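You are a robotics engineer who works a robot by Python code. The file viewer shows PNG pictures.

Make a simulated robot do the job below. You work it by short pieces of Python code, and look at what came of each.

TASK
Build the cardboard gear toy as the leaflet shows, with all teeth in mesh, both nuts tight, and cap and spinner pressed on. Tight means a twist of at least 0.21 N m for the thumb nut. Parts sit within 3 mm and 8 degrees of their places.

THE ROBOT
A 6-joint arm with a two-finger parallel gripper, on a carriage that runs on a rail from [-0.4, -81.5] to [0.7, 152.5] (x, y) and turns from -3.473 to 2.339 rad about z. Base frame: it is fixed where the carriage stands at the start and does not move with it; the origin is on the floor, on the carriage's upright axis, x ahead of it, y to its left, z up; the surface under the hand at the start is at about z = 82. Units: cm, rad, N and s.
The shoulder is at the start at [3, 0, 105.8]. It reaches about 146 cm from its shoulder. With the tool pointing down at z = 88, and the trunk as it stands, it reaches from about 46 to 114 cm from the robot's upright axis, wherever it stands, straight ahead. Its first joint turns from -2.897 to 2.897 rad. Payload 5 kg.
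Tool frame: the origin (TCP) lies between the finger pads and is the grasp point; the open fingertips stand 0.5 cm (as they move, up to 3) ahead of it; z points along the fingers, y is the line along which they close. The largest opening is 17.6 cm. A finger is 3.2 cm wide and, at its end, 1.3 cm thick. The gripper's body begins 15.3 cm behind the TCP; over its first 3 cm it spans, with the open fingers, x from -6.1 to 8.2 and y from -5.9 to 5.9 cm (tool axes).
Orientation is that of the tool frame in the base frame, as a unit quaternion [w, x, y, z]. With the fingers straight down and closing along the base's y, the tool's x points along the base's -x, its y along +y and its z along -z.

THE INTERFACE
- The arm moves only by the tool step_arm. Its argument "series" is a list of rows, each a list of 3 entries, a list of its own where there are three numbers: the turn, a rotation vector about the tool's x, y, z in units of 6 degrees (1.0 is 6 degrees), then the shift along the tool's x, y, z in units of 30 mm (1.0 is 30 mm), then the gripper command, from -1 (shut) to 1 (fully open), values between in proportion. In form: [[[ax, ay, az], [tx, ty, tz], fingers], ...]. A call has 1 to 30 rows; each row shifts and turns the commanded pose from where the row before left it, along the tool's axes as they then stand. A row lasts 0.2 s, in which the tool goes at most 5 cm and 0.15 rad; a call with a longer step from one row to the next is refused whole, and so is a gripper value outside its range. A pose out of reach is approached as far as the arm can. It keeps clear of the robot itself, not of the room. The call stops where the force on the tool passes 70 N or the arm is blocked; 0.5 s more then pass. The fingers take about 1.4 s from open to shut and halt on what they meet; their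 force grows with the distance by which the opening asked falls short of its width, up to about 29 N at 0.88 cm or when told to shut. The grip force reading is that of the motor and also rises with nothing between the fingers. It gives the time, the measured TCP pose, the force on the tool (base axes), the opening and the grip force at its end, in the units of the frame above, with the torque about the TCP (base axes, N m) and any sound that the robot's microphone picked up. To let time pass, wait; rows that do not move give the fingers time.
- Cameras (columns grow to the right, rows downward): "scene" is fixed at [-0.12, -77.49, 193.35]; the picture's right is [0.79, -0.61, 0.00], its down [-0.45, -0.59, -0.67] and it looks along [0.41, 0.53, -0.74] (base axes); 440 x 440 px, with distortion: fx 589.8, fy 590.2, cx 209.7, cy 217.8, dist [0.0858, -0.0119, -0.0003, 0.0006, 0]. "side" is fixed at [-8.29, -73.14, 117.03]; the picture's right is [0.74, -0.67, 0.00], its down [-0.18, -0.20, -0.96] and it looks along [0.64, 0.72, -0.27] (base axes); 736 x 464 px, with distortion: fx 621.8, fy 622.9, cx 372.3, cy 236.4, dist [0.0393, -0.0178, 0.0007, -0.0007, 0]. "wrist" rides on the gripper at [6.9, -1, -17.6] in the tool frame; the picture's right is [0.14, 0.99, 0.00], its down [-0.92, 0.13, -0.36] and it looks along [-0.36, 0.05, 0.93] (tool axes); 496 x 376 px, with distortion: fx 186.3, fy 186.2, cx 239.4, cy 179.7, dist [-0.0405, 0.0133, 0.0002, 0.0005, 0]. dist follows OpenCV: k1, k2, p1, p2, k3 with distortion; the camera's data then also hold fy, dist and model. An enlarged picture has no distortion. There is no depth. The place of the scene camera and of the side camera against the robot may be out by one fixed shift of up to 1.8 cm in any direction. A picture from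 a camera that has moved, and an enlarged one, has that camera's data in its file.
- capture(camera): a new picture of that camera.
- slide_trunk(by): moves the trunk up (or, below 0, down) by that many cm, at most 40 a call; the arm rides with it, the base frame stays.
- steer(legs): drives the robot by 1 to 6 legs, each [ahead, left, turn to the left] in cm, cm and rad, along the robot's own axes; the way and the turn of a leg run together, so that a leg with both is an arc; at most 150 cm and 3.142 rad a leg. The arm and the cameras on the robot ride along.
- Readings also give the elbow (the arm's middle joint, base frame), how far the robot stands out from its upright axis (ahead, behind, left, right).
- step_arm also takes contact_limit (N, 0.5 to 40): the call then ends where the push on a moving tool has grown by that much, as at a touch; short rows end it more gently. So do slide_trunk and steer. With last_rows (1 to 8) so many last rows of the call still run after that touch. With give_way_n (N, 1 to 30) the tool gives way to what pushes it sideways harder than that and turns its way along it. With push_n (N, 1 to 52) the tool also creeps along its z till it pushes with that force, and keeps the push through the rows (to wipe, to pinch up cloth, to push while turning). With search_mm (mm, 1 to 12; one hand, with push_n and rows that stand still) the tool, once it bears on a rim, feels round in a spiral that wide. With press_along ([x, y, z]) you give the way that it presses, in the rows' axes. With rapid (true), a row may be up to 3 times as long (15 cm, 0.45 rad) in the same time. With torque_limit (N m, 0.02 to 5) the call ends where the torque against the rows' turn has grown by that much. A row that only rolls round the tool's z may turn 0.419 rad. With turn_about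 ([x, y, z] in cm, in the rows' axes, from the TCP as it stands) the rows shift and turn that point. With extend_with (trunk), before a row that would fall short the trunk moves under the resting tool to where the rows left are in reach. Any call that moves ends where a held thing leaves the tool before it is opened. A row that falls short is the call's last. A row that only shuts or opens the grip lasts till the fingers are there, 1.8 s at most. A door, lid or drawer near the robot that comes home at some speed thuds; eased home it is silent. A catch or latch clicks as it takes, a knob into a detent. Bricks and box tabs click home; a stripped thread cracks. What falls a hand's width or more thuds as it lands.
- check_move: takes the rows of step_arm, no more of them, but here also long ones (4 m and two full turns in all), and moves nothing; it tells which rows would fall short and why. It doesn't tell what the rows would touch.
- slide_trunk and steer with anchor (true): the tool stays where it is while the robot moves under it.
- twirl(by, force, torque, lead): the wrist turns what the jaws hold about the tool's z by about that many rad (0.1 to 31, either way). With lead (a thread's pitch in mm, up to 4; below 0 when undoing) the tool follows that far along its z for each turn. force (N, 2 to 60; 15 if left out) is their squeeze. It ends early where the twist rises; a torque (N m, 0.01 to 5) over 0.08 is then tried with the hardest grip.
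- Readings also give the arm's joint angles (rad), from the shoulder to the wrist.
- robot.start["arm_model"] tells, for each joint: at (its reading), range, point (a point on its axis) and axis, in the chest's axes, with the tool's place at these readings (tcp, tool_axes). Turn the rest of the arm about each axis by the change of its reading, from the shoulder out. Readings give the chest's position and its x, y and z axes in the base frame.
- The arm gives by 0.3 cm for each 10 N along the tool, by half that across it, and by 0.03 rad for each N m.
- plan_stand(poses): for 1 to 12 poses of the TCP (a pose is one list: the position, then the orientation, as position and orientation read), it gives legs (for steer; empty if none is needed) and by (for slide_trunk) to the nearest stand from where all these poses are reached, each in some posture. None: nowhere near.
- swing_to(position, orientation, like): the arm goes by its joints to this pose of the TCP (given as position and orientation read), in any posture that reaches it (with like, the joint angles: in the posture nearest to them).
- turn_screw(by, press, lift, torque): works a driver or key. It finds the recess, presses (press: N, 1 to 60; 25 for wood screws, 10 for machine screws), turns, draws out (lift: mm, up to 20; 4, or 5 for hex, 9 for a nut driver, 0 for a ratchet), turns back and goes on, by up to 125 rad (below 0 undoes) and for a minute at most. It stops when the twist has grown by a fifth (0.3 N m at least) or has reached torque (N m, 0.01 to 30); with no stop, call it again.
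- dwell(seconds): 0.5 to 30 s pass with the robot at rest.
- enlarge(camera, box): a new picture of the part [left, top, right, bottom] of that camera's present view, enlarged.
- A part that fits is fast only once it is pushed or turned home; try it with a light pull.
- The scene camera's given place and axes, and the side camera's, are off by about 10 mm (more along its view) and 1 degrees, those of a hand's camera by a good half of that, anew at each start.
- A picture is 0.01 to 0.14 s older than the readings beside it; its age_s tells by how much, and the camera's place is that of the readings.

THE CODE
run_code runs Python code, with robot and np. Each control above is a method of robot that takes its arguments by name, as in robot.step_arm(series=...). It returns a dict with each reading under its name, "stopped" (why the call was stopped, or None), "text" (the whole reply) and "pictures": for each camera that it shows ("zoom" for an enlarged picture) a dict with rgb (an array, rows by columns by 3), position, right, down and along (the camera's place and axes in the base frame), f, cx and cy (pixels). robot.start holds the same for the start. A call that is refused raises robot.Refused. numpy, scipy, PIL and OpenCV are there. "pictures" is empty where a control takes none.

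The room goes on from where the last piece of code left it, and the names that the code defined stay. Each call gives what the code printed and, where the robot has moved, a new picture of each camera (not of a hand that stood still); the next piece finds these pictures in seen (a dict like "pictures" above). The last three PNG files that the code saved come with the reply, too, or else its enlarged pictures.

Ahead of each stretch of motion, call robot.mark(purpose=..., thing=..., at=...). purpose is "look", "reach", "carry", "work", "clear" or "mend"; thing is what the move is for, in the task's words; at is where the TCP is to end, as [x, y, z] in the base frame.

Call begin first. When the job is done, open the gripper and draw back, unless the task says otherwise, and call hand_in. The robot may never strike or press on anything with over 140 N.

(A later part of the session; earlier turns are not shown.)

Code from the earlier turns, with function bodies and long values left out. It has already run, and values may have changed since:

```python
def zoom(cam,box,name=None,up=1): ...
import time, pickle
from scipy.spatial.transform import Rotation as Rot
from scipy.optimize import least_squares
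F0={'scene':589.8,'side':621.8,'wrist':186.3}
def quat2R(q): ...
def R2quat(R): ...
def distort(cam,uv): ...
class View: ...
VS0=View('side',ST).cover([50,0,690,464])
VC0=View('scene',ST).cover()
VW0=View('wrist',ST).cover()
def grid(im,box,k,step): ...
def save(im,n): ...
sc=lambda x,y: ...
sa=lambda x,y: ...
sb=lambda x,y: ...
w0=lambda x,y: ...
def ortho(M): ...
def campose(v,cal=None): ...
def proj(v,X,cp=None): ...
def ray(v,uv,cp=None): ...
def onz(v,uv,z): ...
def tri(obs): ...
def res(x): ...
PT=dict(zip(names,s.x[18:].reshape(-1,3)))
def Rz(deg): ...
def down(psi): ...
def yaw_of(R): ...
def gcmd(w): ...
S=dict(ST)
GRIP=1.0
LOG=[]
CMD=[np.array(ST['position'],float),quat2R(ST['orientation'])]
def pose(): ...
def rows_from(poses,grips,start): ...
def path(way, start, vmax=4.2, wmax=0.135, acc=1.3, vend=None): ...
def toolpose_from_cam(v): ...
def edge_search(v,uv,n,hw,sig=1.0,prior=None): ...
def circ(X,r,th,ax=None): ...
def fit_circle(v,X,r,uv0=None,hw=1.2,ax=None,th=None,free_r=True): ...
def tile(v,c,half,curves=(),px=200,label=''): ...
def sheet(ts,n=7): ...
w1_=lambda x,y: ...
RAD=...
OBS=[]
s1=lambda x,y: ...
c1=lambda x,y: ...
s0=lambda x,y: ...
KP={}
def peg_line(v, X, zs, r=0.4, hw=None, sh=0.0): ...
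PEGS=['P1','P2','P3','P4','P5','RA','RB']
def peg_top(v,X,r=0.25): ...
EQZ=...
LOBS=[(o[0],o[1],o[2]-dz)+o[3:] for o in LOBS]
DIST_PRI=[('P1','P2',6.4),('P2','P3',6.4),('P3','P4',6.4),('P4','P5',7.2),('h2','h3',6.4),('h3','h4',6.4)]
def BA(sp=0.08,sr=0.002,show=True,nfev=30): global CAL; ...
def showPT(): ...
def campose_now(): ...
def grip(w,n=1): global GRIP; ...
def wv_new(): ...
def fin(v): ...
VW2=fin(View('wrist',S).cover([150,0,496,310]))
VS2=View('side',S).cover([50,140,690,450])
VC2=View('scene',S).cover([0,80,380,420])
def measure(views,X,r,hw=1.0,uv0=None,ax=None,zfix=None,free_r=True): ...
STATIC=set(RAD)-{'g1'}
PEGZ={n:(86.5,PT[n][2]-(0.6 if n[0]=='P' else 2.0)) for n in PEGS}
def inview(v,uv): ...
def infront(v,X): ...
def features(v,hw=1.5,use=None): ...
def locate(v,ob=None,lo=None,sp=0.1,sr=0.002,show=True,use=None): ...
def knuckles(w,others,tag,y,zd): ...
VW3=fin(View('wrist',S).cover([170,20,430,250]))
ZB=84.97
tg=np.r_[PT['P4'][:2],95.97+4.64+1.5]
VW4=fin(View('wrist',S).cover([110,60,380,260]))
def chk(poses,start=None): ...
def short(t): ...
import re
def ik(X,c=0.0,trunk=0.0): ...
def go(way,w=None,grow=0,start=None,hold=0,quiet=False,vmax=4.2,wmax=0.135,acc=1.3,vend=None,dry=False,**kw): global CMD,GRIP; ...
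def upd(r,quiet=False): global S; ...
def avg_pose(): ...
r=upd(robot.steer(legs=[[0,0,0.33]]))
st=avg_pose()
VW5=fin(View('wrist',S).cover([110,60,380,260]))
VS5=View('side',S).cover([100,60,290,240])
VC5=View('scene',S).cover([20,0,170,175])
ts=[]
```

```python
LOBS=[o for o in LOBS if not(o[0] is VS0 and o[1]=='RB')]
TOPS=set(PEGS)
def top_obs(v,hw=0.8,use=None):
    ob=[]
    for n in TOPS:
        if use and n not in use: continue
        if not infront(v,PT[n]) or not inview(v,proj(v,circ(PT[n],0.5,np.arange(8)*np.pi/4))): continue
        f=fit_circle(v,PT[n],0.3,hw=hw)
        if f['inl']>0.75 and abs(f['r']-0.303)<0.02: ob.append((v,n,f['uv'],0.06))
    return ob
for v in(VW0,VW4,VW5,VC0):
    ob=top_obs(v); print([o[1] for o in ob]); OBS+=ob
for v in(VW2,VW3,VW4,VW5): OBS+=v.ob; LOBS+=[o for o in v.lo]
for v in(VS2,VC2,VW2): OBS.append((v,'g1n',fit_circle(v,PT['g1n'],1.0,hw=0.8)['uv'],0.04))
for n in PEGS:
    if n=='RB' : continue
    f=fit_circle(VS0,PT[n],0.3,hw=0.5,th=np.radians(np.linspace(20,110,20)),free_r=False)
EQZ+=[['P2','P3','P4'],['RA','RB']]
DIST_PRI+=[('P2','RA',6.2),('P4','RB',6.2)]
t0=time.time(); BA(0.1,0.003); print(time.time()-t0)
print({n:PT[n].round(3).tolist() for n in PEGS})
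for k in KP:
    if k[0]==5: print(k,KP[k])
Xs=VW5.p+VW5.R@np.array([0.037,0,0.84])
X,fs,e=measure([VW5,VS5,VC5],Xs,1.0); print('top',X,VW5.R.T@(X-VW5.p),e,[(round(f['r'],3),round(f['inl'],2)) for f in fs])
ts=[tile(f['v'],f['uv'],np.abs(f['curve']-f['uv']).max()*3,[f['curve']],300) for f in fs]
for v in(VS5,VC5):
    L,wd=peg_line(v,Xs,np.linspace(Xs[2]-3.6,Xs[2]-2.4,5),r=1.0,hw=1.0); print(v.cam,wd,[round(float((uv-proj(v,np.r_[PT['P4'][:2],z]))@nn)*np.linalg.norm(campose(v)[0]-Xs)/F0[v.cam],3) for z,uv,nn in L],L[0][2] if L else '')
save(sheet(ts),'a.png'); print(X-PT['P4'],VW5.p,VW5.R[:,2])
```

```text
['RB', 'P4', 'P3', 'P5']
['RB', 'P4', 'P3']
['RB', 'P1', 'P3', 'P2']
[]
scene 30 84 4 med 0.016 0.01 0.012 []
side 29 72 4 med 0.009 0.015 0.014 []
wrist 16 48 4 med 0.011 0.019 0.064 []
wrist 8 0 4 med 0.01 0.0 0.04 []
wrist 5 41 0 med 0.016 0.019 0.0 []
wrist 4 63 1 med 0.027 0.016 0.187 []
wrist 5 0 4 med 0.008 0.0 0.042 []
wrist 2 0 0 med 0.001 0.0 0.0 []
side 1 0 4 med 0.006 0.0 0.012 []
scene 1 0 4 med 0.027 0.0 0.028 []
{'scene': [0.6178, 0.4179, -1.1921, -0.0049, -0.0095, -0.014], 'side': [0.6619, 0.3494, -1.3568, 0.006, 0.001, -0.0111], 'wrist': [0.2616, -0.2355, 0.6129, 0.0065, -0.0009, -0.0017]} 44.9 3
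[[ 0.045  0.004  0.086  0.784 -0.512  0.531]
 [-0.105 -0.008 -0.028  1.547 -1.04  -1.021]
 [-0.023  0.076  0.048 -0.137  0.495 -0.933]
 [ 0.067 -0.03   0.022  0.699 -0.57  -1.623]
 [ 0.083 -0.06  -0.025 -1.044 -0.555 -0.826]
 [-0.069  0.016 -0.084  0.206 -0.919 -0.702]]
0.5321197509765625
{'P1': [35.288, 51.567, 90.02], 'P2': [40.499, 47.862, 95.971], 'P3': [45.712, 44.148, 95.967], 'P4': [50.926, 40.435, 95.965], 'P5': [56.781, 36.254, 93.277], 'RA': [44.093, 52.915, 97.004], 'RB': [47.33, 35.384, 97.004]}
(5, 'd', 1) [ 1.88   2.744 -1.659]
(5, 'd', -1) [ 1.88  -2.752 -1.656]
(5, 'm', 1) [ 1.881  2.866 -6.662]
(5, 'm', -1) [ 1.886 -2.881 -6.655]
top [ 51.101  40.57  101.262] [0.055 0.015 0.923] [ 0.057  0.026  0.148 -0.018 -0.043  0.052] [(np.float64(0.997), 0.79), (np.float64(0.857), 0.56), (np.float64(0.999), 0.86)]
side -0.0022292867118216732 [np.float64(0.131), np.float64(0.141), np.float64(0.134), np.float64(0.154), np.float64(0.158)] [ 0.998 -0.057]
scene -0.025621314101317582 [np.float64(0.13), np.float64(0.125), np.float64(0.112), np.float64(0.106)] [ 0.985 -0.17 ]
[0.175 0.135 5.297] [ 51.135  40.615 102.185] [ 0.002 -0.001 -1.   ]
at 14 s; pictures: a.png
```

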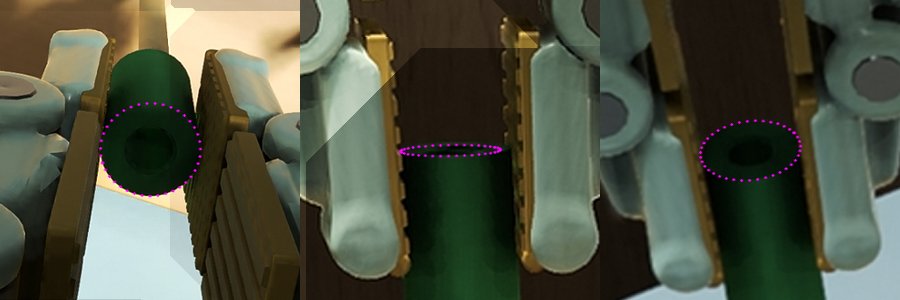

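```python
def rel(d,psi=None,w=None,way=(),**kw):
    # shift from the commanded pose, in base axes
    p,R=CMD; R2=R if psi is None else down(psi)
    return go([(p+np.array(a,float),R2) for a in way]+[(p+np.array(d,float),R2)],w=w,start=(p,R),**kw)
def locate(v,sp=0.1,sr=0.003,show=True,use=None):
    for it in range(2):
        ob,lo=features(v,1.5 if it==0 else 0.8,use); ob+=top_obs(v,1.2 if it==0 else 0.6,use)
        def res(x):
            v.p=v.p0+x[:3]; v.R=Rot.from_rotvec(x[3:]).as_matrix()@v.R0; cp=campose(v)
            r=[(proj(v,PT[o[1]],cp)-o[2])/o[3] for o in ob]+[[((proj(v,np.r_[PT[o[1]][:2],o[2]],cp)-o[3])@o[4])/o[5]] for o in lo]
            r=np.concatenate(r) if len(r) else np.zeros(0)
            return np.r_[np.sign(r)*np.sqrt(8*(np.sqrt(1+r*r/4)-1)),x[:3]/sp,x[3:]/sr]
        s=least_squares(res,np.r_[v.p-v.p0,Rot.from_matrix(v.R@v.R0.T).as_rotvec()],x_scale=[1,1,1,.02,.02,.02]); r=res(s.x)
    v.ob,v.lo=ob,lo; v.sd=np.sqrt(np.diag(np.linalg.inv(s.jac.T@s.jac)))
    if show: print('located',v.p.round(3),'sd',v.sd[:3].round(3),'yaw %.2f'%yaw_of(v.R),'zax',(v.R[:,2]*1000).round(1)[:2],'d',s.x[:3].round(2),(s.x[3:]*1000).round(1),[o[1] for o in ob],sorted({o[1] for o in lo}),len(lo),'rms %.2f'%np.sqrt((r[:-6]**2).mean()) if len(r)>6 else '')
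    return v
def lateral(v,X,peg,zs,r):
    L,wd=peg_line(v,X,zs,r=r,hw=1.0)
    return [round(float((uv-proj(v,np.r_[PT[peg][:2],z]))@nn)*np.linalg.norm(campose(v)[0]-X)/F0[v.cam],3) for z,uv,nn in L]
rel([-0.2,-0.12,-1.0],way=[[-0.2,-0.12,-0.6]],acc=0.5)
VW6=fin(View('wrist',S).cover([150,90,380,230])); VS6=View('side',S).cover([180,130,250,190]); VC6=View('scene',S).cover([70,70,125,125])
locate(VW6)
Xs=VW6.p+VW6.R@np.array([0.055,0.015,0.923]); print(Xs-PT['P4'])
X,fs,e=measure([VW6,VC6],Xs,1.0); print(X-PT['P4'],e)
for v in(VS6,VC6): print(lateral(v,Xs,'P4',np.linspace(Xs[2]-3.6,Xs[2]-2.4,5),1.0))
save(VS6.crop([180,130,250,190],6),'a.png')
```

```text
t 14.8 p [50.92, 40.34, 100.96] yaw 66.3 zax [ 1. -4.] F [0.4, -0.4, -0.8] T [0.02, 0.0, 0.0] open 2.0 ff 12.1 stop None
located [ 50.939  40.467 101.103] sd [0.006 0.007 0.011] yaw 66.26 zax [1.1 0.3] d [-0.01  0.03  0.03] [ 2.2 -0.9 -0.8] ['RB', 'P1', 'P3', 'P5', 'P2'] ['P1', 'P2', 'P3', 'P4', 'P5', 'RA', 'RB'] 71 rms 0.81
[-0.021 -0.012  4.215]
[-0.026 -0.041  4.274] [ 0.017  0.004  0.043 -0.003]
[np.float64(0.004), np.float64(0.004), np.float64(0.005), np.float64(0.004), np.float64(0.01)]
[np.float64(0.002), np.float64(0.005), np.float64(-0.017), np.float64(0.072)]
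at 15 s; pictures: scene, wrist, side, a.png
```

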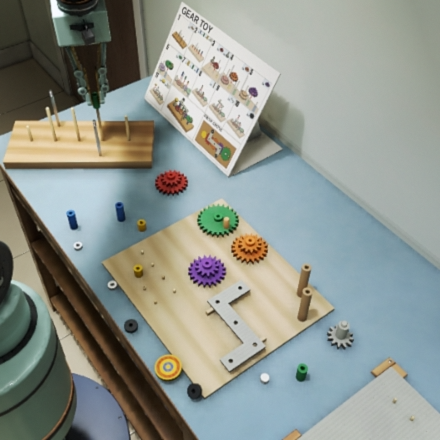

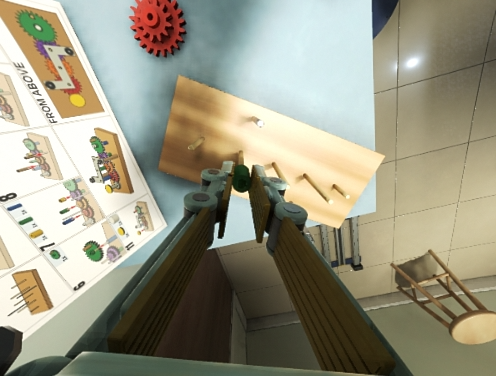

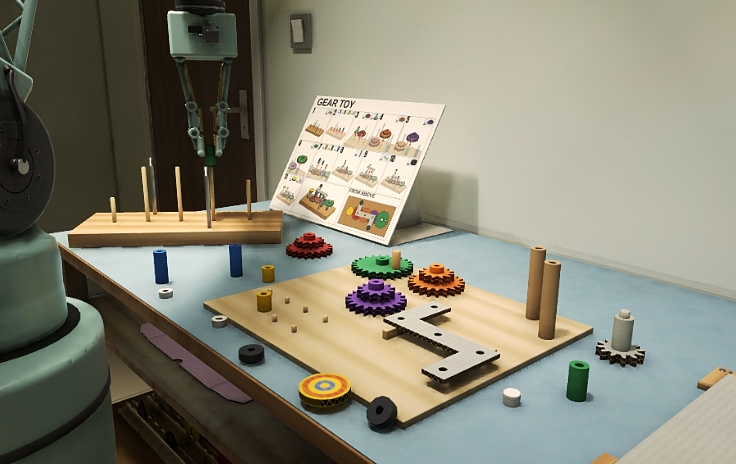

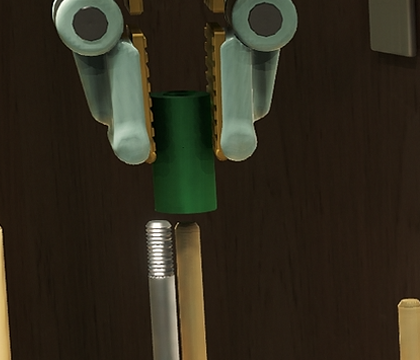

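```python
r=rel([0.015,0.02,-2.2],vmax=0.5,acc=1,contact_limit=5)
if not r['stopped'] and np.linalg.norm(r['force'])<4:
    r=rel([0,0,-8.7],vmax=2.5,acc=1.0)
    if not r['stopped']:
        r=rel([0,0,-0.6],vmax=0.3,acc=1,contact_limit=3)
VW7=fin(View('wrist',S).cover([120,60,420,260])); VS7=View('side',S).cover([180,170,250,235])
locate(VW7)
Xs=VW7.p+VW7.R@np.array([0.055,0.015,0.923]); print(Xs-PT['P4'],Xs[2]-3.8)
save(np.hstack([VS7.crop([180,170,250,235],6),VW7.crop([190,130,290,227.5],4)]),'a.png')
```

```text
t 16.1 p [50.91, 40.39, 98.84] yaw 66.3 zax [ 2. -3.] F [0.6, -1.2, -0.1] T [-0.05, -0.02, -0.03] open 2.0 ff 11.8 stop None
t 17.7 p [50.98, 40.31, 90.16] yaw 66.3 zax [ 1. -2.] F [-0.2, 1.9, -1.0] T [0.01, 0.03, 0.03] open 1.95 ff 12.2 stop None
t 18.6 p [51.01, 40.43, 89.68] yaw 66.3 zax [ 4. -2.] F [2.6, 2.0, -1.3] T [0.03, -0.03, 0.01] open 1.95 ff 12.1 stop None
located [50.917 40.553 89.665] sd [0.003 0.003 0.029] yaw 66.22 zax [ 4.3 -0.4] d [-0.04 -0.07 -0.  ] [-1.5 -0.2 -2.6] ['RB'] ['P1', 'P2', 'P3', 'P4', 'P5', 'RB'] 62 rms 0.42
[-0.041  0.073 -7.224] 84.94145836578625
at 19 s; pictures: scene, wrist, side, a.png
```

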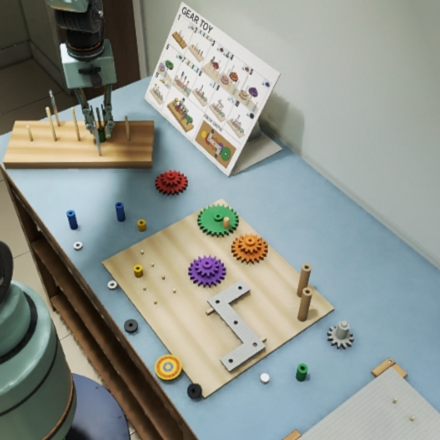

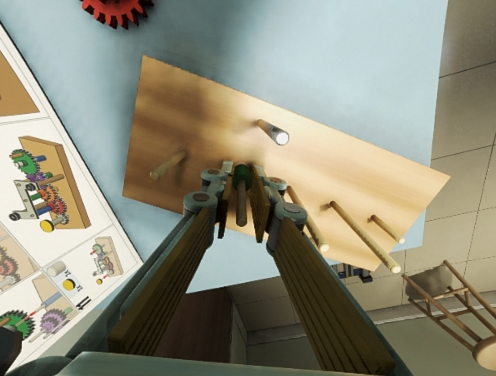

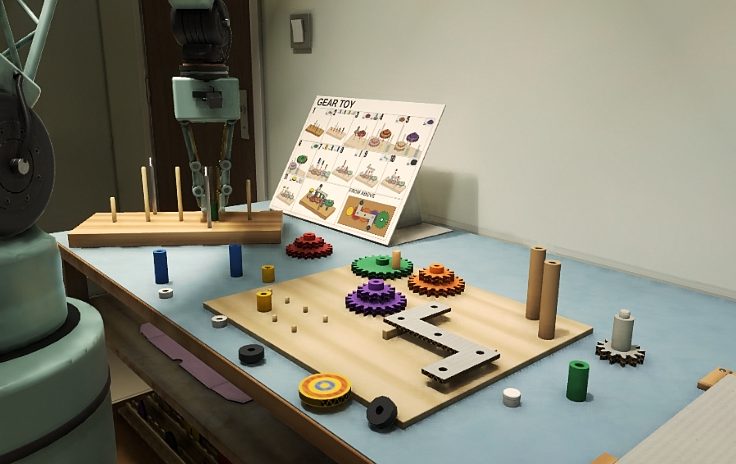

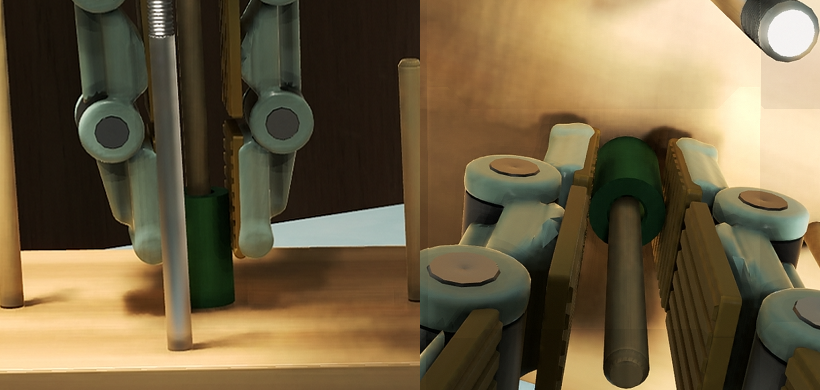

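```python
RAIL=np.array([1.1,234.0]); RAIL/=np.linalg.norm(RAIL)
def release_up(w,dz,then=(),psi=None):
    global GRIP,CMD
    p,R=CMD
    way=[(p+[0,0,dz],R)]+[(np.array(a,float),down(b) if np.isscalar(b) else b) for a,b in then]
    ps=[(p,R)]+path(way,(p,R)); g=gcmd(w); rows=rows_from(ps,[g]*len(ps),(p,R))
    k=int(np.ceil(len(ps)/30)); sub=ps[::-1][::k][::-1]
    t=robot.check_move(series=rows_from(sub,[g]*len(sub),(p,R)))['text']
    if 'every row is in reach' not in t: raise RuntimeError(t)
    for i in range(0,len(rows),30):
        r=robot.step_arm(series=rows[i:i+30]); GRIP=g
        if r['stopped']: break
    CMD=list(ps[-1]); return upd(r)
def drive(to_y,turn=0.0,turn_first=False,**kw):
    cx=np.array(S['chest axes'][0][:2]); cy=np.array(S['chest axes'][1][:2])
    d=RAIL*(to_y-S['chest position'][1]); legs=[]
    if turn_first and turn:
        legs.append([0,0,turn]); c,s_=np.cos(turn),np.sin(turn); cx,cy=c*cx+s_*cy,-s_*cx+c*cy
    if np.linalg.norm(d)>0.5: legs.append([float(d@cx),float(d@cy),0])
    if turn and not turn_first: legs.append([0,0,turn])
    r=upd(robot.steer(legs=legs,**kw)); print(r['chest position'],np.degrees(np.arctan2(r['chest axes'][0][1],r['chest axes'][0][0])).round(1)); return r
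robot.mark(purpose='clear',thing='green spacer',at=[*PT['P4'][:2],102])
release_up(3.6,12.3)
VS8=View('side',S).cover([180,170,250,235]); X,fs,e=measure([VS8],np.r_[PT['P4'][:2],88.77],1.0,hw=0.6); print(fs[0]['uv']-proj(VS8,np.r_[PT['P4'][:2],88.77]),fs[0]['inl'])
save(VS8.crop([180,170,250,235],6),'a.png')
PEGZ['P4']=(89.2,PEGZ['P4'][1])
robot.mark(purpose='reach',thing='white spacer',at=[*PT['w1'][:2],85.2])
drive(-39.5,0.42)
```

```text
t 20.9 p [50.94, 40.46, 101.95] yaw 66.3 zax [6. 2.] F [-1.1, -0.4, -0.2] T [0.03, -0.02, 0.0] open 3.6 ff 0.0 stop None
[-0.127 -0.169] 0.7916666666666666
t 24.9 p [30.29, 17.26, 102.03] yaw 89.9 zax [0. 0.] F [-1.1, -0.6, 0.5] T [-0.01, -0.08, 0.01] open 3.6 ff 0.1 stop None
[-0.26, -40.25, 105.72] 42.8
at 25 s; pictures: scene, wrist, side, a.png
```

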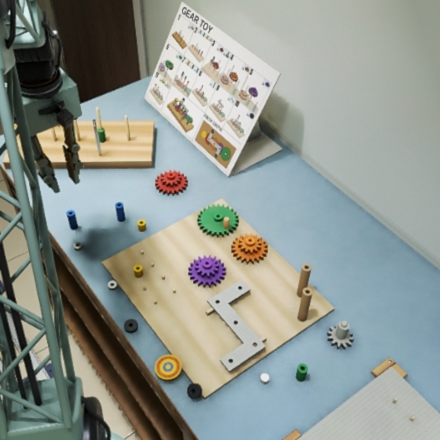

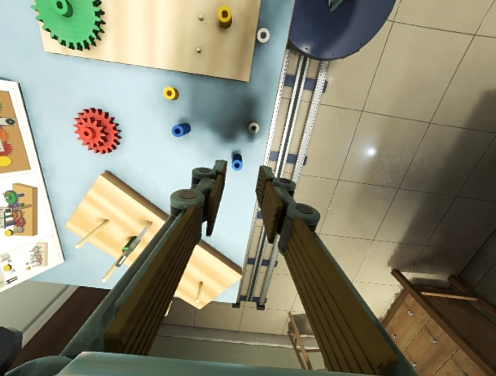

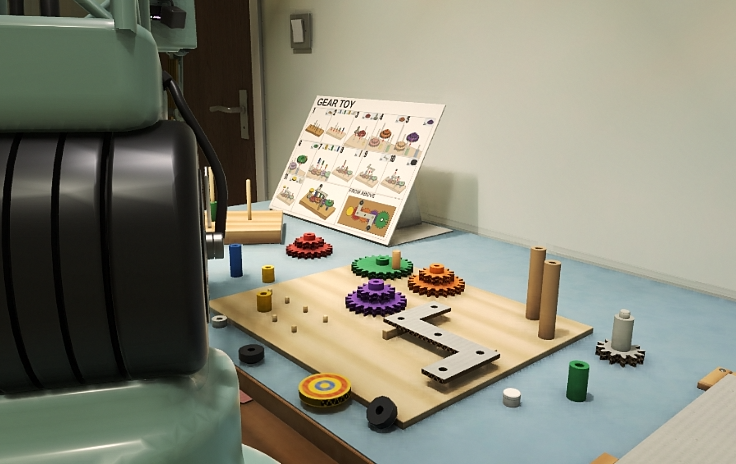

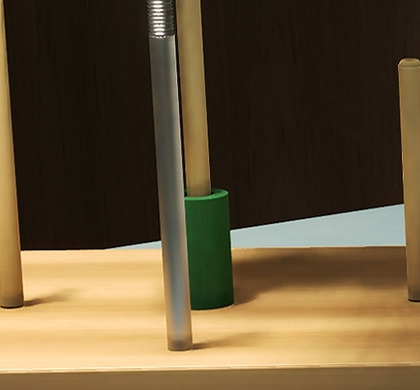

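```python
def look(box=None,use=None,show=True):
    v=fin(View('wrist',S).cover(box or [120,30,400,260])); return locate(v,use=use,show=show)
def near_check(v,n,r=None,hw=1.5):
    X,fs,e=measure([v],PT[n],r or RAD[n],hw=hw); Xt=v.R.T@(X-v.p)
    print(n,'moved',(X-PT[n]).round(3),'r %.3f inl %.2f'%(fs[0]['r'],fs[0]['inl']),'in tool',Xt.round(3))
    return X,Xt,fs[0]
V=look([30,0,330,300]); OBS+=V.ob; LOBS+=V.lo; BA(0.1,0.003,show=False); showPT()
ZT=PT['w1'][2]-1.0
tg=np.r_[PT['w1'][:2],ZT+0.3+2.9]
robot.mark(purpose='reach',thing='white spacer',at=list(tg))
go([(tg+[0,0,6],72),(tg,70)],start=(V.p,V.R),vend=0.7)
V=look([150,0,400,260]); print(tg)
X,HT,f=near_check(V,'w1')
save(V.crop([190,130,290,230],5),'a.png')
```

```text
located [ 30.165  17.331 101.958] sd [0.007 0.008 0.008] yaw 89.84 zax [-0.3  0.3] d [ 0.01  0.06 -0.01] [-0.8 -0.9 -1.2] ['red', 'y2', 'b2', 'y1', 'w1', 'b1', 'w2', 'RB', 'P4', 'P5'] ['P1', 'P3', 'P4', 'P5', 'RB'] 49 rms 0.96
red [58.15, 17.63, 85.61]; ggear [59.63, -0.78, 85.1]; orange [60.26, -12.28, 86.5]; purple [48.28, -11.71, 86.5]; g1 [68.7, -9.09, 85.8]; g2 [48.48, -43.14, 85.8]; tA [61.67, -28.79, 92.76]; tB [57.64, -33.46, 92.76]; b1 [30.56, 19.43, 87.21]; b2 [41.24, 14.87, 87.21]; y1 [43.68, 9.06, 84.41]; y2 [35.42, -2.84, 85.3]; w1 [28.31, 13.0, 83.01]; w2 [29.14, -1.74, 83.01]; n1 [26.94, -13.49, 83.4]; n2 [28.98, -33.51, 83.69]; spin [27.84, -26.41, 83.76]; cap [42.14, -39.45, 83.34]; pin [61.09, -41.43, 87.9]; h1 [50.92, -20.43, 84.69]; h2 [44.72, -20.39, 84.69]; h3 [44.69, -26.79, 84.68]; h4 [44.64, -33.19, 84.69]; h5 [38.45, -33.16, 84.68]; P1 [35.27, 51.55, 90.04]; P2 [40.48, 47.85, 95.98]; P3 [45.7, 44.14, 95.97]; P4 [50.91, 40.42, 95.97]; P5 [56.77, 36.24, 93.3]; RA [44.08, 52.9, 97.02]; RB [47.32, 35.36, 97.02]; K1 [30.41, 5.22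, 82.83]; K2 [65.33, 5.16, 82.83]; K3 [65.06, -35.78, 82.83]; K4 [30.21, -35.59, 82.83]; B1 [66.91, 39.25, 84.93]; B2 [57.15, 25.48, 84.93]; g1n [67.53, -16.03, 85.8]
t 27.1 p [28.38, 12.84, 85.2] yaw 70.3 zax [-2. -1.] F [0.3, -0.1, 0.9] T [-0.05, 0.03, 0.06] open 3.6 ff 0.0 stop None
located [28.375 12.981 85.205] sd [0.008 0.015 0.023] yaw 70.29 zax [-3.1  0.8] d [-0.    0.08  0.1 ] [-0.1 -0.  -2. ] ['w1', 'w2'] [] 0 rms 0.06
[28.306 13.005 85.21 ]
w1 moved [-0.    -0.001  0.   ] r 0.998 inl 0.83 in tool [0.001 0.066 2.195]
at 27 s; pictures: scene, wrist, side, a.png
```

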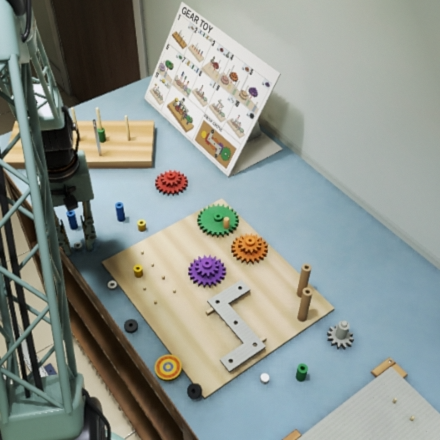

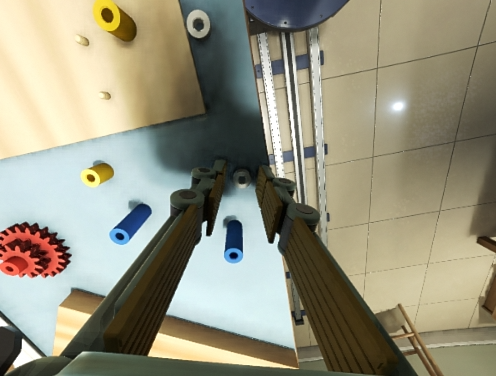

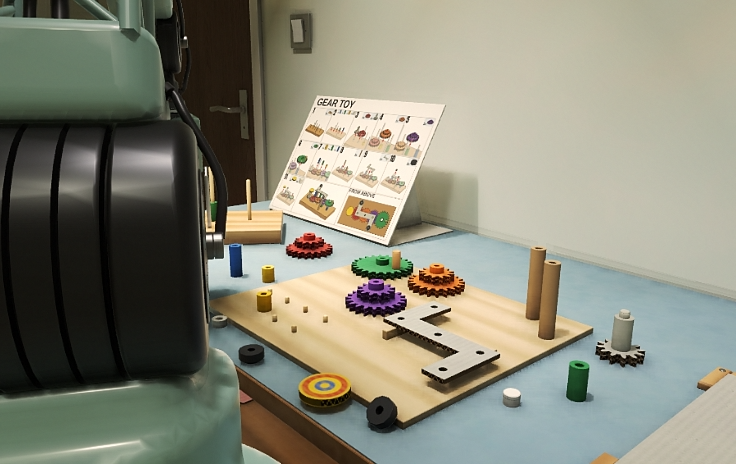

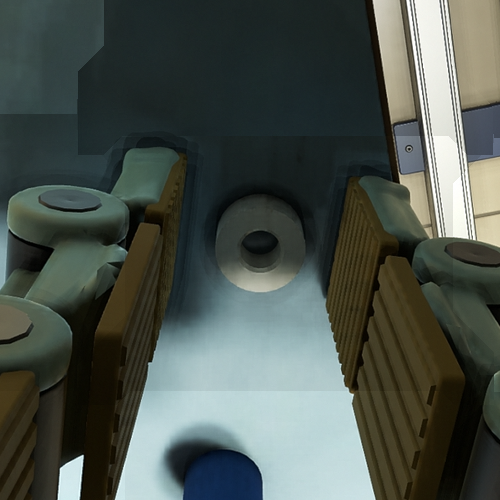

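```python
def inhand(v,Ht,r,hw=1.0):
    # top circle of the held part at known depth along the tool
    X=v.p+v.R@Ht
    for it in range(2):
        f=fit_circle(v,X,r,hw=hw,ax=v.R[:,2]); p,d=ray(v,f['uv']); pt=v.R.T@(p-v.p); dt=v.R.T@d; H=pt+dt*(Ht[2]-pt[2])/dt[2]; X=v.p+v.R@H
    print('in hand',H.round(3),'r %.3f inl %.2f'%(f['r'],f['inl'])); return H,f
def hover(peg,Ht,h,r=1.0,box=None,use=None):
    v=look(box or [100,60,420,270],use=use)
    H,f=inhand(v,Ht,r); B=v.p+v.R@(H+[0,0,h]); off=B-PT[peg]
    print('bottom - peg top',off.round(3))
    save(np.hstack([tile(v,f['uv'],22,[f['curve']],300),v.crop([130,90,380,240],2)]),'a.png')
    return v,H,off
STATIC.discard('w1')
grip(1.5)
HT[1]=0
p=V.p; tg=np.r_[PT['P1'][:2],PT['P1'][2]+0.7+HT[2]+1.0]
robot.mark(purpose='carry',thing='white spacer',at=[tg[0],tg[1],ZB+1+HT[2]])
go([(p+[0,0.3,6.5],70),([29.5,27,95.5],68),([33.6,47.5,95.5],63),(tg,62)],start=(V.p,V.R))
V,HT,off=hover('P1',HT,1.0)
```

```text
t 27.8 p [28.37, 12.83, 85.23] yaw 69.8 zax [0. 3.] F [0.3, -0.6, 0.4] T [-0.02, -0.05, -0.02] open 1.98 ff 12.2 stop None
  > mean force: [0.29, -0.06, 0.2]
t 31.3 p [35.52, 51.3, 93.79] yaw 61.8 zax [ 4. -2.] F [-0.8, 0.3, -0.2] T [0.01, 0.01, 0.03] open 1.98 ff 12.5 stop None
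located [35.386 51.401 93.762] sd [0.011 0.01  0.1  ] yaw 61.89 zax [ 4.5 -2. ] d [-0.03  0.06  0.  ] [1.2 0.7 0. ] [] ['P2', 'P3', 'RA'] 29 rms 0.44
in hand [-0.013  0.002  2.195] r 0.996 inl 0.78
bottom - peg top [ 0.132 -0.142  0.53 ]
at 31 s; pictures: scene, wrist, side, a.png
```

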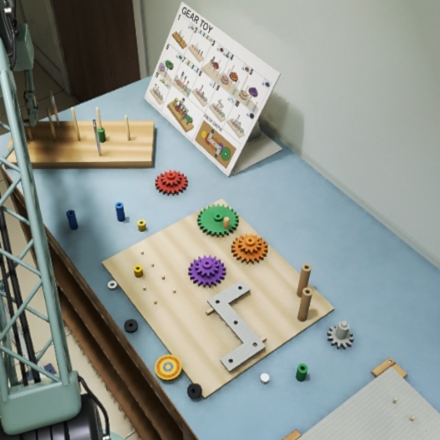

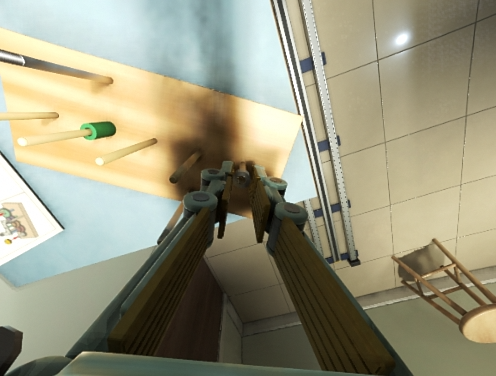

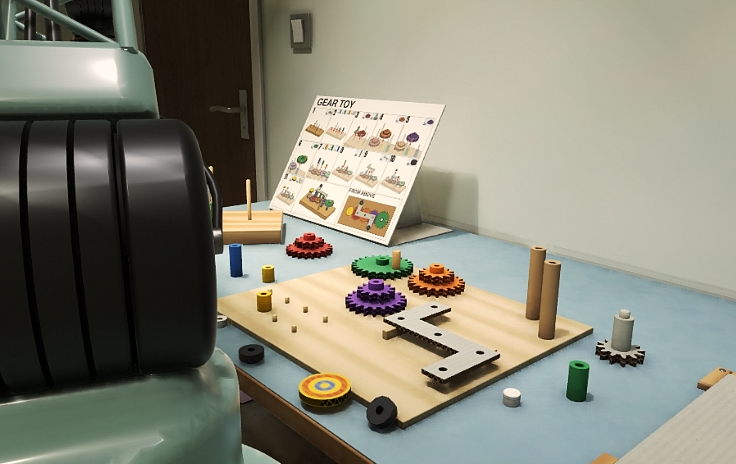

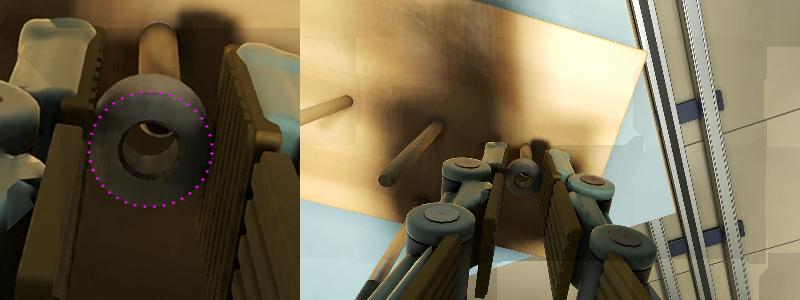

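```python
def lower(steps,lim):
    # straight rows from the commanded pose; steps: list of base-axis shifts
    global CMD
    p,R=CMD; ps=[]
    for d in steps: p=p+np.array(d,float); ps.append((p,R))
    r=robot.step_arm(series=rows_from(ps,[GRIP]*len(ps),CMD),**({'contact_limit':lim} if lim else {})); CMD=list(ps[-1]); return upd(r)
def ramp(dist,vmax,v0=0.5,v1=0.4,acc=0.9):
    s=np.linspace(0,dist,400); m=(s[1:]+s[:-1])/2
    v=np.minimum(vmax,np.minimum(np.sqrt(v0**2+2*acc*m),np.sqrt(v1**2+2*acc*(dist-m)))); T=np.r_[0,np.cumsum(np.diff(s)/v)]
    n=int(np.ceil(T[-1])); return [[0,0,-d] for d in np.diff(np.interp(np.linspace(0,T[-1],n+1),T,s))]
def insert(off,travel,enter=1.3,lim=5,last=0.6,endlim=3):
    # off: part's bottom minus peg top; travel: from the peg top to the seat
    a=min(0.15,max(0,off[2]-0.35))
    st=[[-off[0]*.7,-off[1]*.7,-a/2],[-off[0]*.3,-off[1]*.3,-a/2]]
    total=off[2]-a+travel
    if travel<5.5:
        return lower(st+ramp(total,0.5,0.2,0.25),lim)
    r=lower(st+ramp(off[2]-a+enter,0.5,0.2,0.5),lim)
    if r['stopped'] or np.linalg.norm(r['force'])>5: return r
    r=lower(ramp(travel-enter-last,2.5),None)
    if r['stopped'] or r['force'][2]>5: return r
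    return lower(ramp(last,0.3,0.3,0.2),endlim)
ZB=PT['P3'][2]-11.0
V,HT,off=hover('P1',HT,1.0,box=[0,40,330,270])
r=insert(off,PT['P1'][2]-ZB)
V=look([0,20,330,270]); H,f=inhand(V,HT,1.0); print(V.p+V.R@(H+[0,0,1])-PT['P1'],(V.p+V.R@(H+[0,0,1]))[2],ZB)
save(tile(V,f['uv'],25,[f['curve']],400),'a.png')
```

```text
located [35.396 51.423 93.934] sd [0.005 0.005 0.007] yaw 61.76 zax [ 7.2 -3.4] d [-0.02  0.09  0.17] [-0.2 -1.9 -2.3] ['RA', 'P3'] ['P1', 'P2', 'P3', 'P4', 'P5', 'RA', 'RB'] 69 rms 0.34
in hand [-0.018  0.008  2.195] r 0.995 inl 0.75
bottom - peg top [ 0.148 -0.117  0.701]
t 34.9 p [35.46, 51.48, 88.06] yaw 61.8 zax [ 4. -2.] F [-0.4, 0.4, 0.8] T [0.03, 0.01, -0.02] open 1.98 ff 12.0 stop stopped in row 14: the force on the tool changed by as much as was asked; the commanded pose now lies on the row's line, as far along as the tool got
  > stopped in row 14: the force on the tool changed by as much as was asked; the commanded pose now lies on the row's line, as far along as the tool got
located [35.286 51.595 88.094] sd [0.005 0.006 0.1  ] yaw 61.75 zax [ 5.3 -2.2] d [ 0.04  0.01 -0.  ] [ 0.6 -0.2 -2.4] [] ['P1', 'P2', 'P3', 'P4', 'RA', 'RB'] 51 rms 0.57
in hand [-0.014  0.008  2.195] r 1.000 inl 0.71
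[ 0.03   0.056 -5.139] 84.8983267826249 84.97244277854755
at 35 s; pictures: scene, wrist, side, a.png
```

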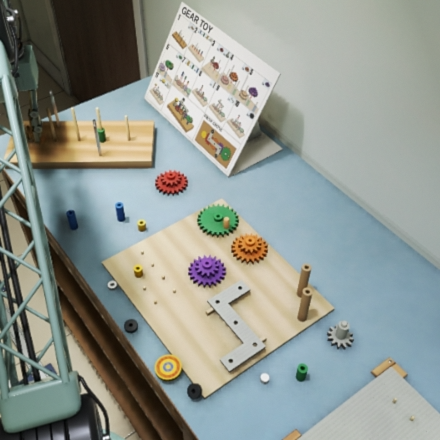

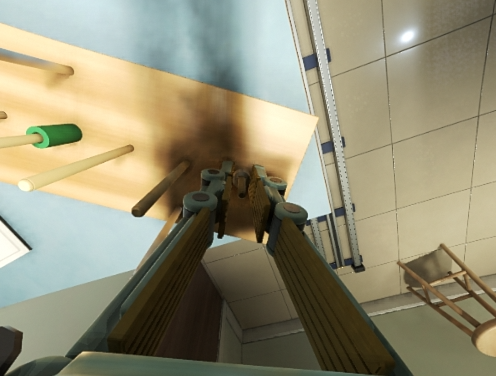

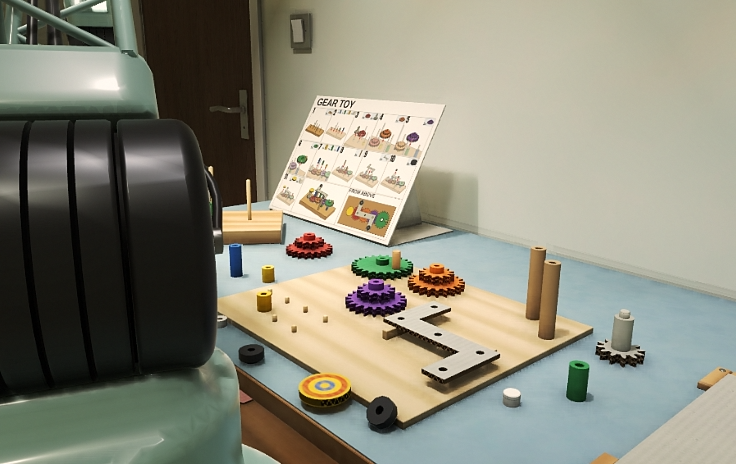

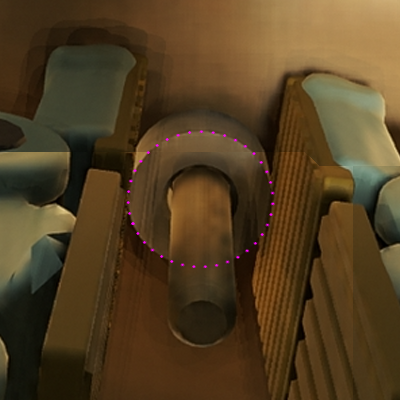

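```python
def leave(V,w,dz,way,purpose_at,thing,old,vend=0.7):
    # open, rise, and flow on to the next grasp
    global GRIP,CMD
    robot.mark(purpose='clear',thing=old,at=list(V.p+[0,0,dz]))
    st=(V.p,V.R); W=[(V.p+[0,0,dz],V.R)]+[(np.array(a,float),down(b) if np.isscalar(b) else b) for a,b in way]
    ps=[st]+path(W,st,vend=vend); g=gcmd(w); rows=rows_from(ps,[g]*len(ps),st)
    k=int(np.ceil(len(ps)/30)); sub=ps[::-1][::k][::-1]
    t=robot.check_move(series=rows_from(sub,[g]*len(sub),st))['text']
    if 'every row is in reach' not in t: raise RuntimeError(t)
    r=robot.step_arm(series=rows[:1]); GRIP=g; rows=rows[1:]
    robot.mark(purpose='reach',thing=thing,at=[float(a) for a in purpose_at])
    for i in range(0,len(rows),30):
        r=robot.step_arm(series=rows[i:i+30])
        if r['stopped']: break
    CMD=list(ps[-1]); return upd(r)
PEGZ['P1']=(86.5,PEGZ['P1'][1])
tg=np.r_[PT['w2'][:2]+[-0.68,0],ZT+0.3+2.9+0.05]
leave(V,3.6,6.5,[([33.3,44,95.5],58),([29,8,94],12),(tg+[0,0,5],0),(tg+[0,0,1.6],0)],tg,'white spacer','white spacer')
V=look([60,0,400,260]); print(tg)
X,HT,f=near_check(V,'w2')
edge=np.array([np.r_[np.interp(y,[PT['K4'][1],PT['K1'][1]],[PT['K4'][0],PT['K1'][0]]),y,ZT+0.9] for y in np.linspace(-6,3,19)])
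save(tile(V,f['uv'],50,[f['curve'],proj(V,edge)],600),'a.png')
```

```text
t 40.2 p [28.51, -1.86, 86.93] yaw -0.1 zax [-6. -2.] F [-0.3, 0.8, -0.2] T [-0.04, -0.03, 0.02] open 3.67 ff 0.0 stop None
located [28.533 -1.885 86.96 ] sd [0.012 0.013 0.027] yaw -0.03 zax [-4.8 -1.1] d [-0.09 -0.15  0.02] [-0.8 -0.1  0.6] ['y2', 'w2'] [] 0 rms 0.11
[28.456 -1.742 85.26 ]
w2 moved [0.001 0.001 0.   ] r 0.997 inl 0.94 in tool [-0.622  0.148  3.951]
at 40 s; pictures: scene, wrist, side, a.png
```

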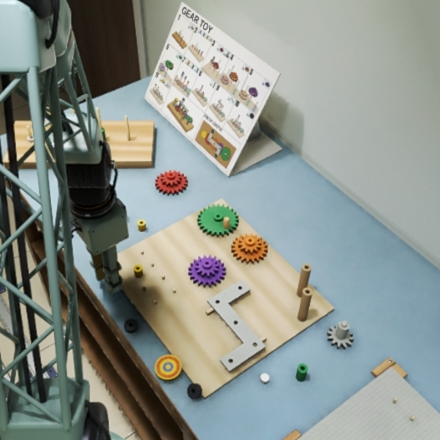

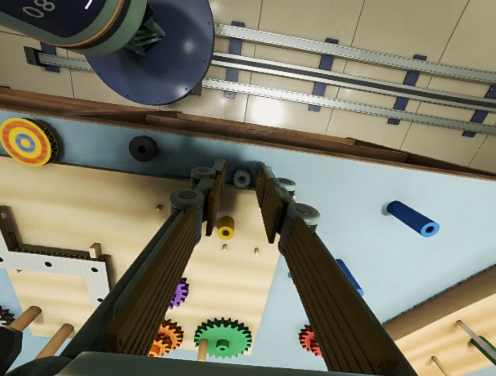

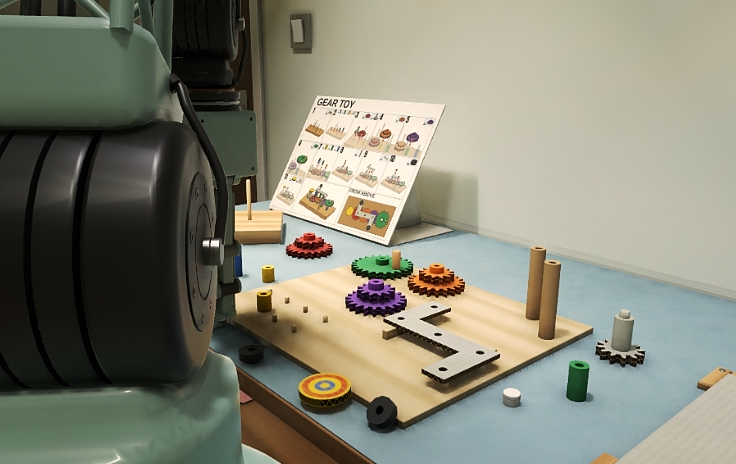

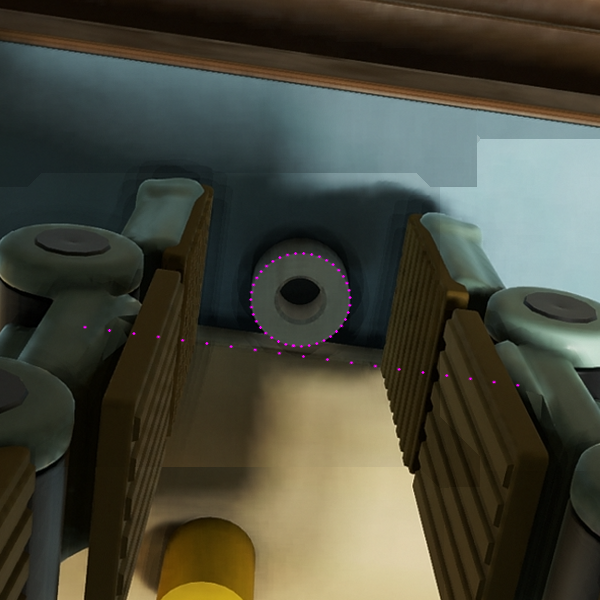

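```python
V.cover([0,90,130,190]); V.cover([0,200,130,330]); VN1=V
lower([[-0.05,0.09,-0.5],[-0.03,0.05,-0.6],[0,0,-0.4],[0,0,-0.23]],None)
V=look([180,130,300,260]); X,HT,f=near_check(V,'w2')
if np.linalg.norm(X-PT['w2'])<0.15 and f['inl']>0.6 and abs(HT[1])<0.3:
    STATIC.discard('w2'); grip(1.5); HT[1]=0
    p=V.p; B=HT+[0,0,1.0]; psi=60
    tg=PT['P2']+[0,0,0.7]-down(psi)@B
    robot.mark(purpose='carry',thing='white spacer',at=list(tg-[0,0,11.7]))
    go([(p+[0,0.3,6],0),([31,14,98],20),([38.3,42,101.5],55),(tg,psi)],start=(V.p,V.R))
    V,HT,off=hover('P2',HT,1.0,box=[40,60,400,270])
```

```text
t 41.5 p [28.53, -1.7, 85.17] yaw -0.1 zax [-4. -2.] F [-0.7, -0.4, -0.4] T [0.01, 0.01, -0.04] open 3.67 ff 0.0 stop None
located [28.498 -1.724 85.311] sd [0.011 0.009 0.027] yaw -0.00 zax [-3.4  0.1] d [0.   0.09 0.11] [-0.2 -0.7  0.8] ['y2', 'w2'] [] 0 rms 0.10
w2 moved [ 0. -0.  0.] r 0.999 inl 0.92 in tool [-0.646 -0.018  2.303]
t 42.4 p [28.52, -1.7, 85.16] yaw -0.1 zax [-4. -2.] F [-0.4, -0.4, 0.5] T [0.0, 0.02, 0.01] open 1.98 ff 13.7 stop None
  > mean force: [0.16, -0.03, 0.17]
t 46.4 p [40.15, 47.21, 99.96] yaw 60.0 zax [ 1. -2.] F [-0.1, -0.1, 0.3] T [0.0, 0.01, -0.01] open 1.98 ff 13.8 stop None
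located [ 40.136  47.412 100.02 ] sd [0.006 0.007 0.009] yaw 59.84 zax [ 0.5 -2.8] d [-0.06  0.01  0.11] [-0.  -1.1 -1. ] ['RB', 'P4', 'RA', 'P5'] ['P1', 'P2', 'P3', 'P4', 'P5', 'RB'] 69 rms 0.49
in hand [-0.656  0.005  2.303] r 0.998 inl 0.81
bottom - peg top [-0.021  0.126  0.736]
at 46 s; pictures: scene, wrist, side, a.png
```

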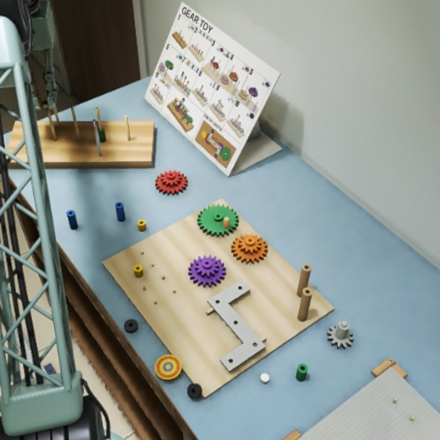

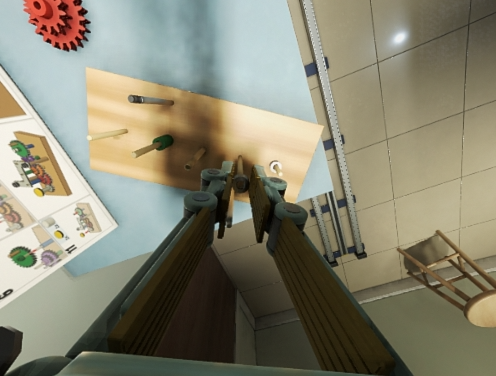

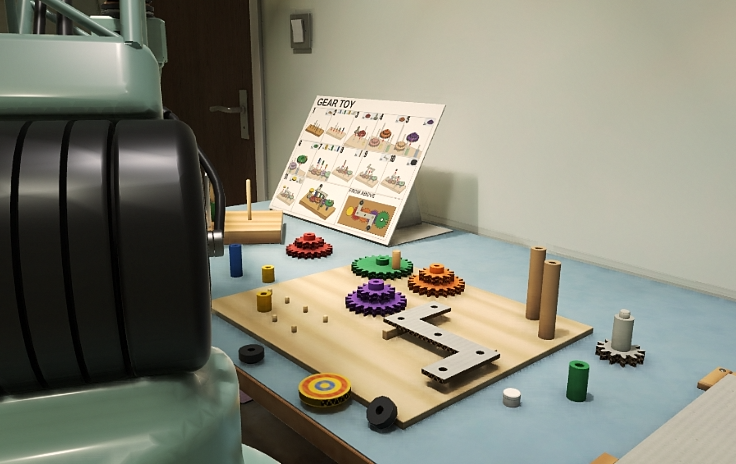

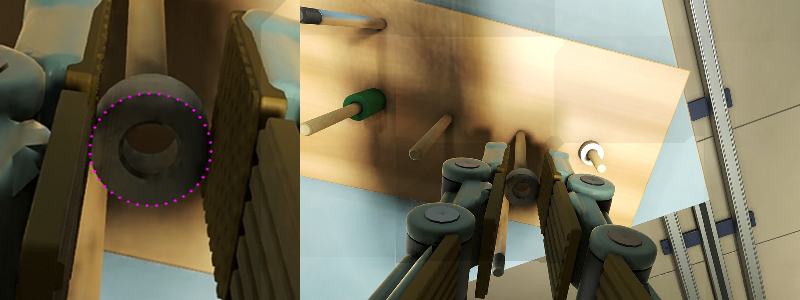

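```python
def seated(peg,Ht,h,r=1.0,box=None,use=None):
    v=look(box or [0,20,400,280],use=use); H,f=inhand(v,Ht,r); B=v.p+v.R@(H+[0,0,h]); print('bottom off',(B-PT[peg])[:2].round(3),'height over base %.2f'%(B[2]-ZB))
    save(tile(v,f['uv'],25,[f['curve']],300),'a.png'); return v
OBS+=V.ob; LOBS+=V.lo
r=insert(off,11.0-0.05)
V=seated('P2',HT,1.0)
```

```text
t 48.0 p [40.18, 47.09, 97.94] yaw 59.8 zax [ 2. -3.] F [0.9, 1.7, -0.2] T [-0.05, -0.02, 0.0] open 1.98 ff 13.6 stop None
t 49.6 p [40.23, 47.08, 88.88] yaw 60.0 zax [2. 1.] F [0.6, 1.0, 0.3] T [-0.07, -0.05, -0.05] open 1.98 ff 14.2 stop None
t 50.6 p [40.16, 47.05, 88.2] yaw 60.0 zax [-1. -3.] F [-0.9, -0.5, -0.1] T [0.0, -0.02, 0.0] open 1.98 ff 13.9 stop None
located [40.113 47.276 88.234] sd [0.004 0.006 0.1  ] yaw 59.78 zax [0.5 0.1] d [ 0.04 -0.05 -0.  ] [ 1.4  0.3 -3.2] [] ['P2', 'P3', 'P4', 'P5', 'RA', 'RB'] 63 rms 0.54
in hand [-0.665  0.007  2.303] r 0.999 inl 0.74
bottom off [-0.041  0.007] height over base -0.04
at 51 s; pictures: scene, wrist, side, a.png
```

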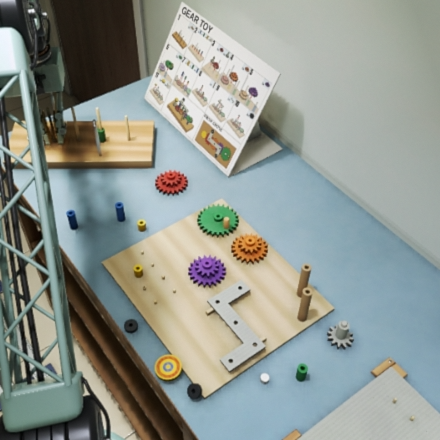

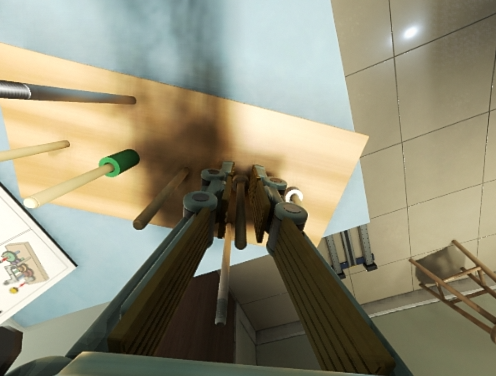

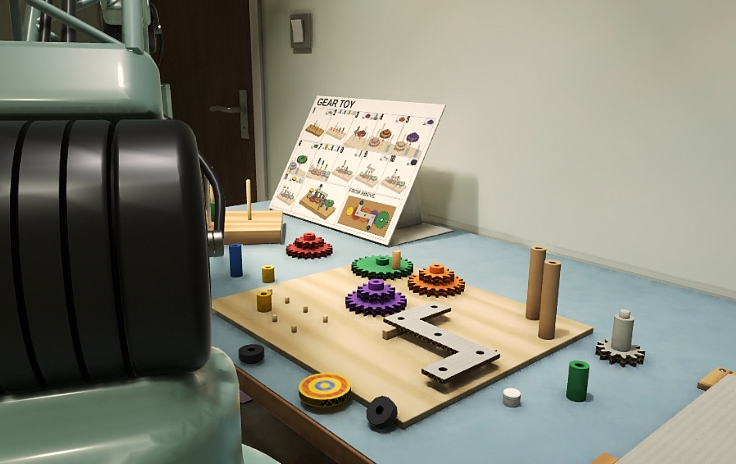

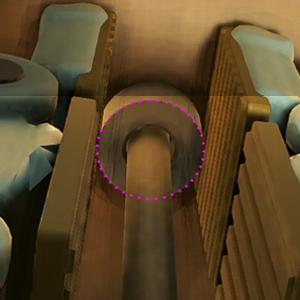

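```python
def fetch(V,name,thing,old,dz,depth,psi,via,peg,h,via2,psi2,lift=4.0,w=3.6,wg=1.5,box=None,seat=0):
    global HT
    tg=np.r_[PT[name][:2],PT[name][2]-depth+2.9]
    leave(V,w,dz,via+[(tg+[0,0,depth+3.0],psi),(tg,psi)],tg,thing,old)
    V=look(box or [100,30,380,260]); print(tg)
    X,HT,f=near_check(V,name); save(tile(V,f['uv'],30,[f['curve']],300),'a.png')
    if not(np.linalg.norm(X-PT[name])<0.15 and f['inl']>0.55 and abs(HT[1])<0.35 and abs(HT[0])<0.5 and abs(f['r']/RAD[name]-1)<0.03):
        print('NOT gripping'); return V,None
    STATIC.discard(name); grip(wg); HT[1]=0
    if abs(S['opening']-2*RAD[name])>0.25: print('bad grip'); return V,None
    p=V.p; B=HT+[0,0,h]; tg=PT[peg]+[0,0,0.7]-down(psi2)@B
    robot.mark(purpose='carry',thing=thing,at=[tg[0],tg[1],ZB+seat+B[2]])
    go([(p+[0,0,lift],psi)]+[(np.r_[a[:2],tg[2]+a[2]],b) for a,b in via2]+[(tg,psi2)],start=(V.p,V.R))
    V,HT,off=hover(peg,HT,h,r=RAD[name],box=[40,50,440,270]); return V,off
V,off=fetch(V,'y2','yellow spacer','white spacer',11.9,1.35,55,[([39,36,100.5],58)],'P3',2.4,[([39,14,-2.5],57),([44,37.5,1.6],59)],60)
```

```text
t 55.9 p [35.55, -3.08, 86.72] yaw 55.5 zax [2. 1.] F [-0.8, 0.6, -0.4] T [-0.05, 0.03, 0.02] open 3.63 ff 0.0 stop None
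located [35.492 -2.862 86.812] sd [0.017 0.034 0.093] yaw 55.44 zax [3.8 3.7] d [-0.09  0.06  0.01] [ 0.1  0.1 -0. ] ['y2'] [] 0 rms 0.03
[35.423 -2.844 86.851]
y2 moved [ 0. -0.  0.] r 0.990 inl 0.97 in tool [0.032 0.068 1.511]
t 57.1 p [35.56, -3.09, 86.77] yaw 54.9 zax [3. 4.] F [0.8, -0.5, 0.2] T [-0.01, -0.03, -0.04] open 2.01 ff 13.8 stop None
  > mean force: [0.1, -0.05, 0.24]
t 60.9 p [45.96, 43.97, 100.37] yaw 59.6 zax [-5. -7.] F [-0.6, -0.6, -0.3] T [-0.02, 0.01, -0.01] open 2.01 ff 13.7 stop None
located [ 45.965  44.075 100.465] sd [0.007 0.007 0.015] yaw 59.41 zax [-6.  -3.6] d [-0.12  0.02  0.15] [ 1.6  1.1 -3.5] ['RB', 'P1', 'P2'] ['P1', 'P2', 'P3', 'P4', 'P5', 'RB'] 70 rms 0.51
in hand [ 0.049 -0.003  1.511] r 0.988 inl 0.82
bottom - peg top [ 0.223 -0.121  0.582]
at 61 s; pictures: scene, wrist, side, a.png
```

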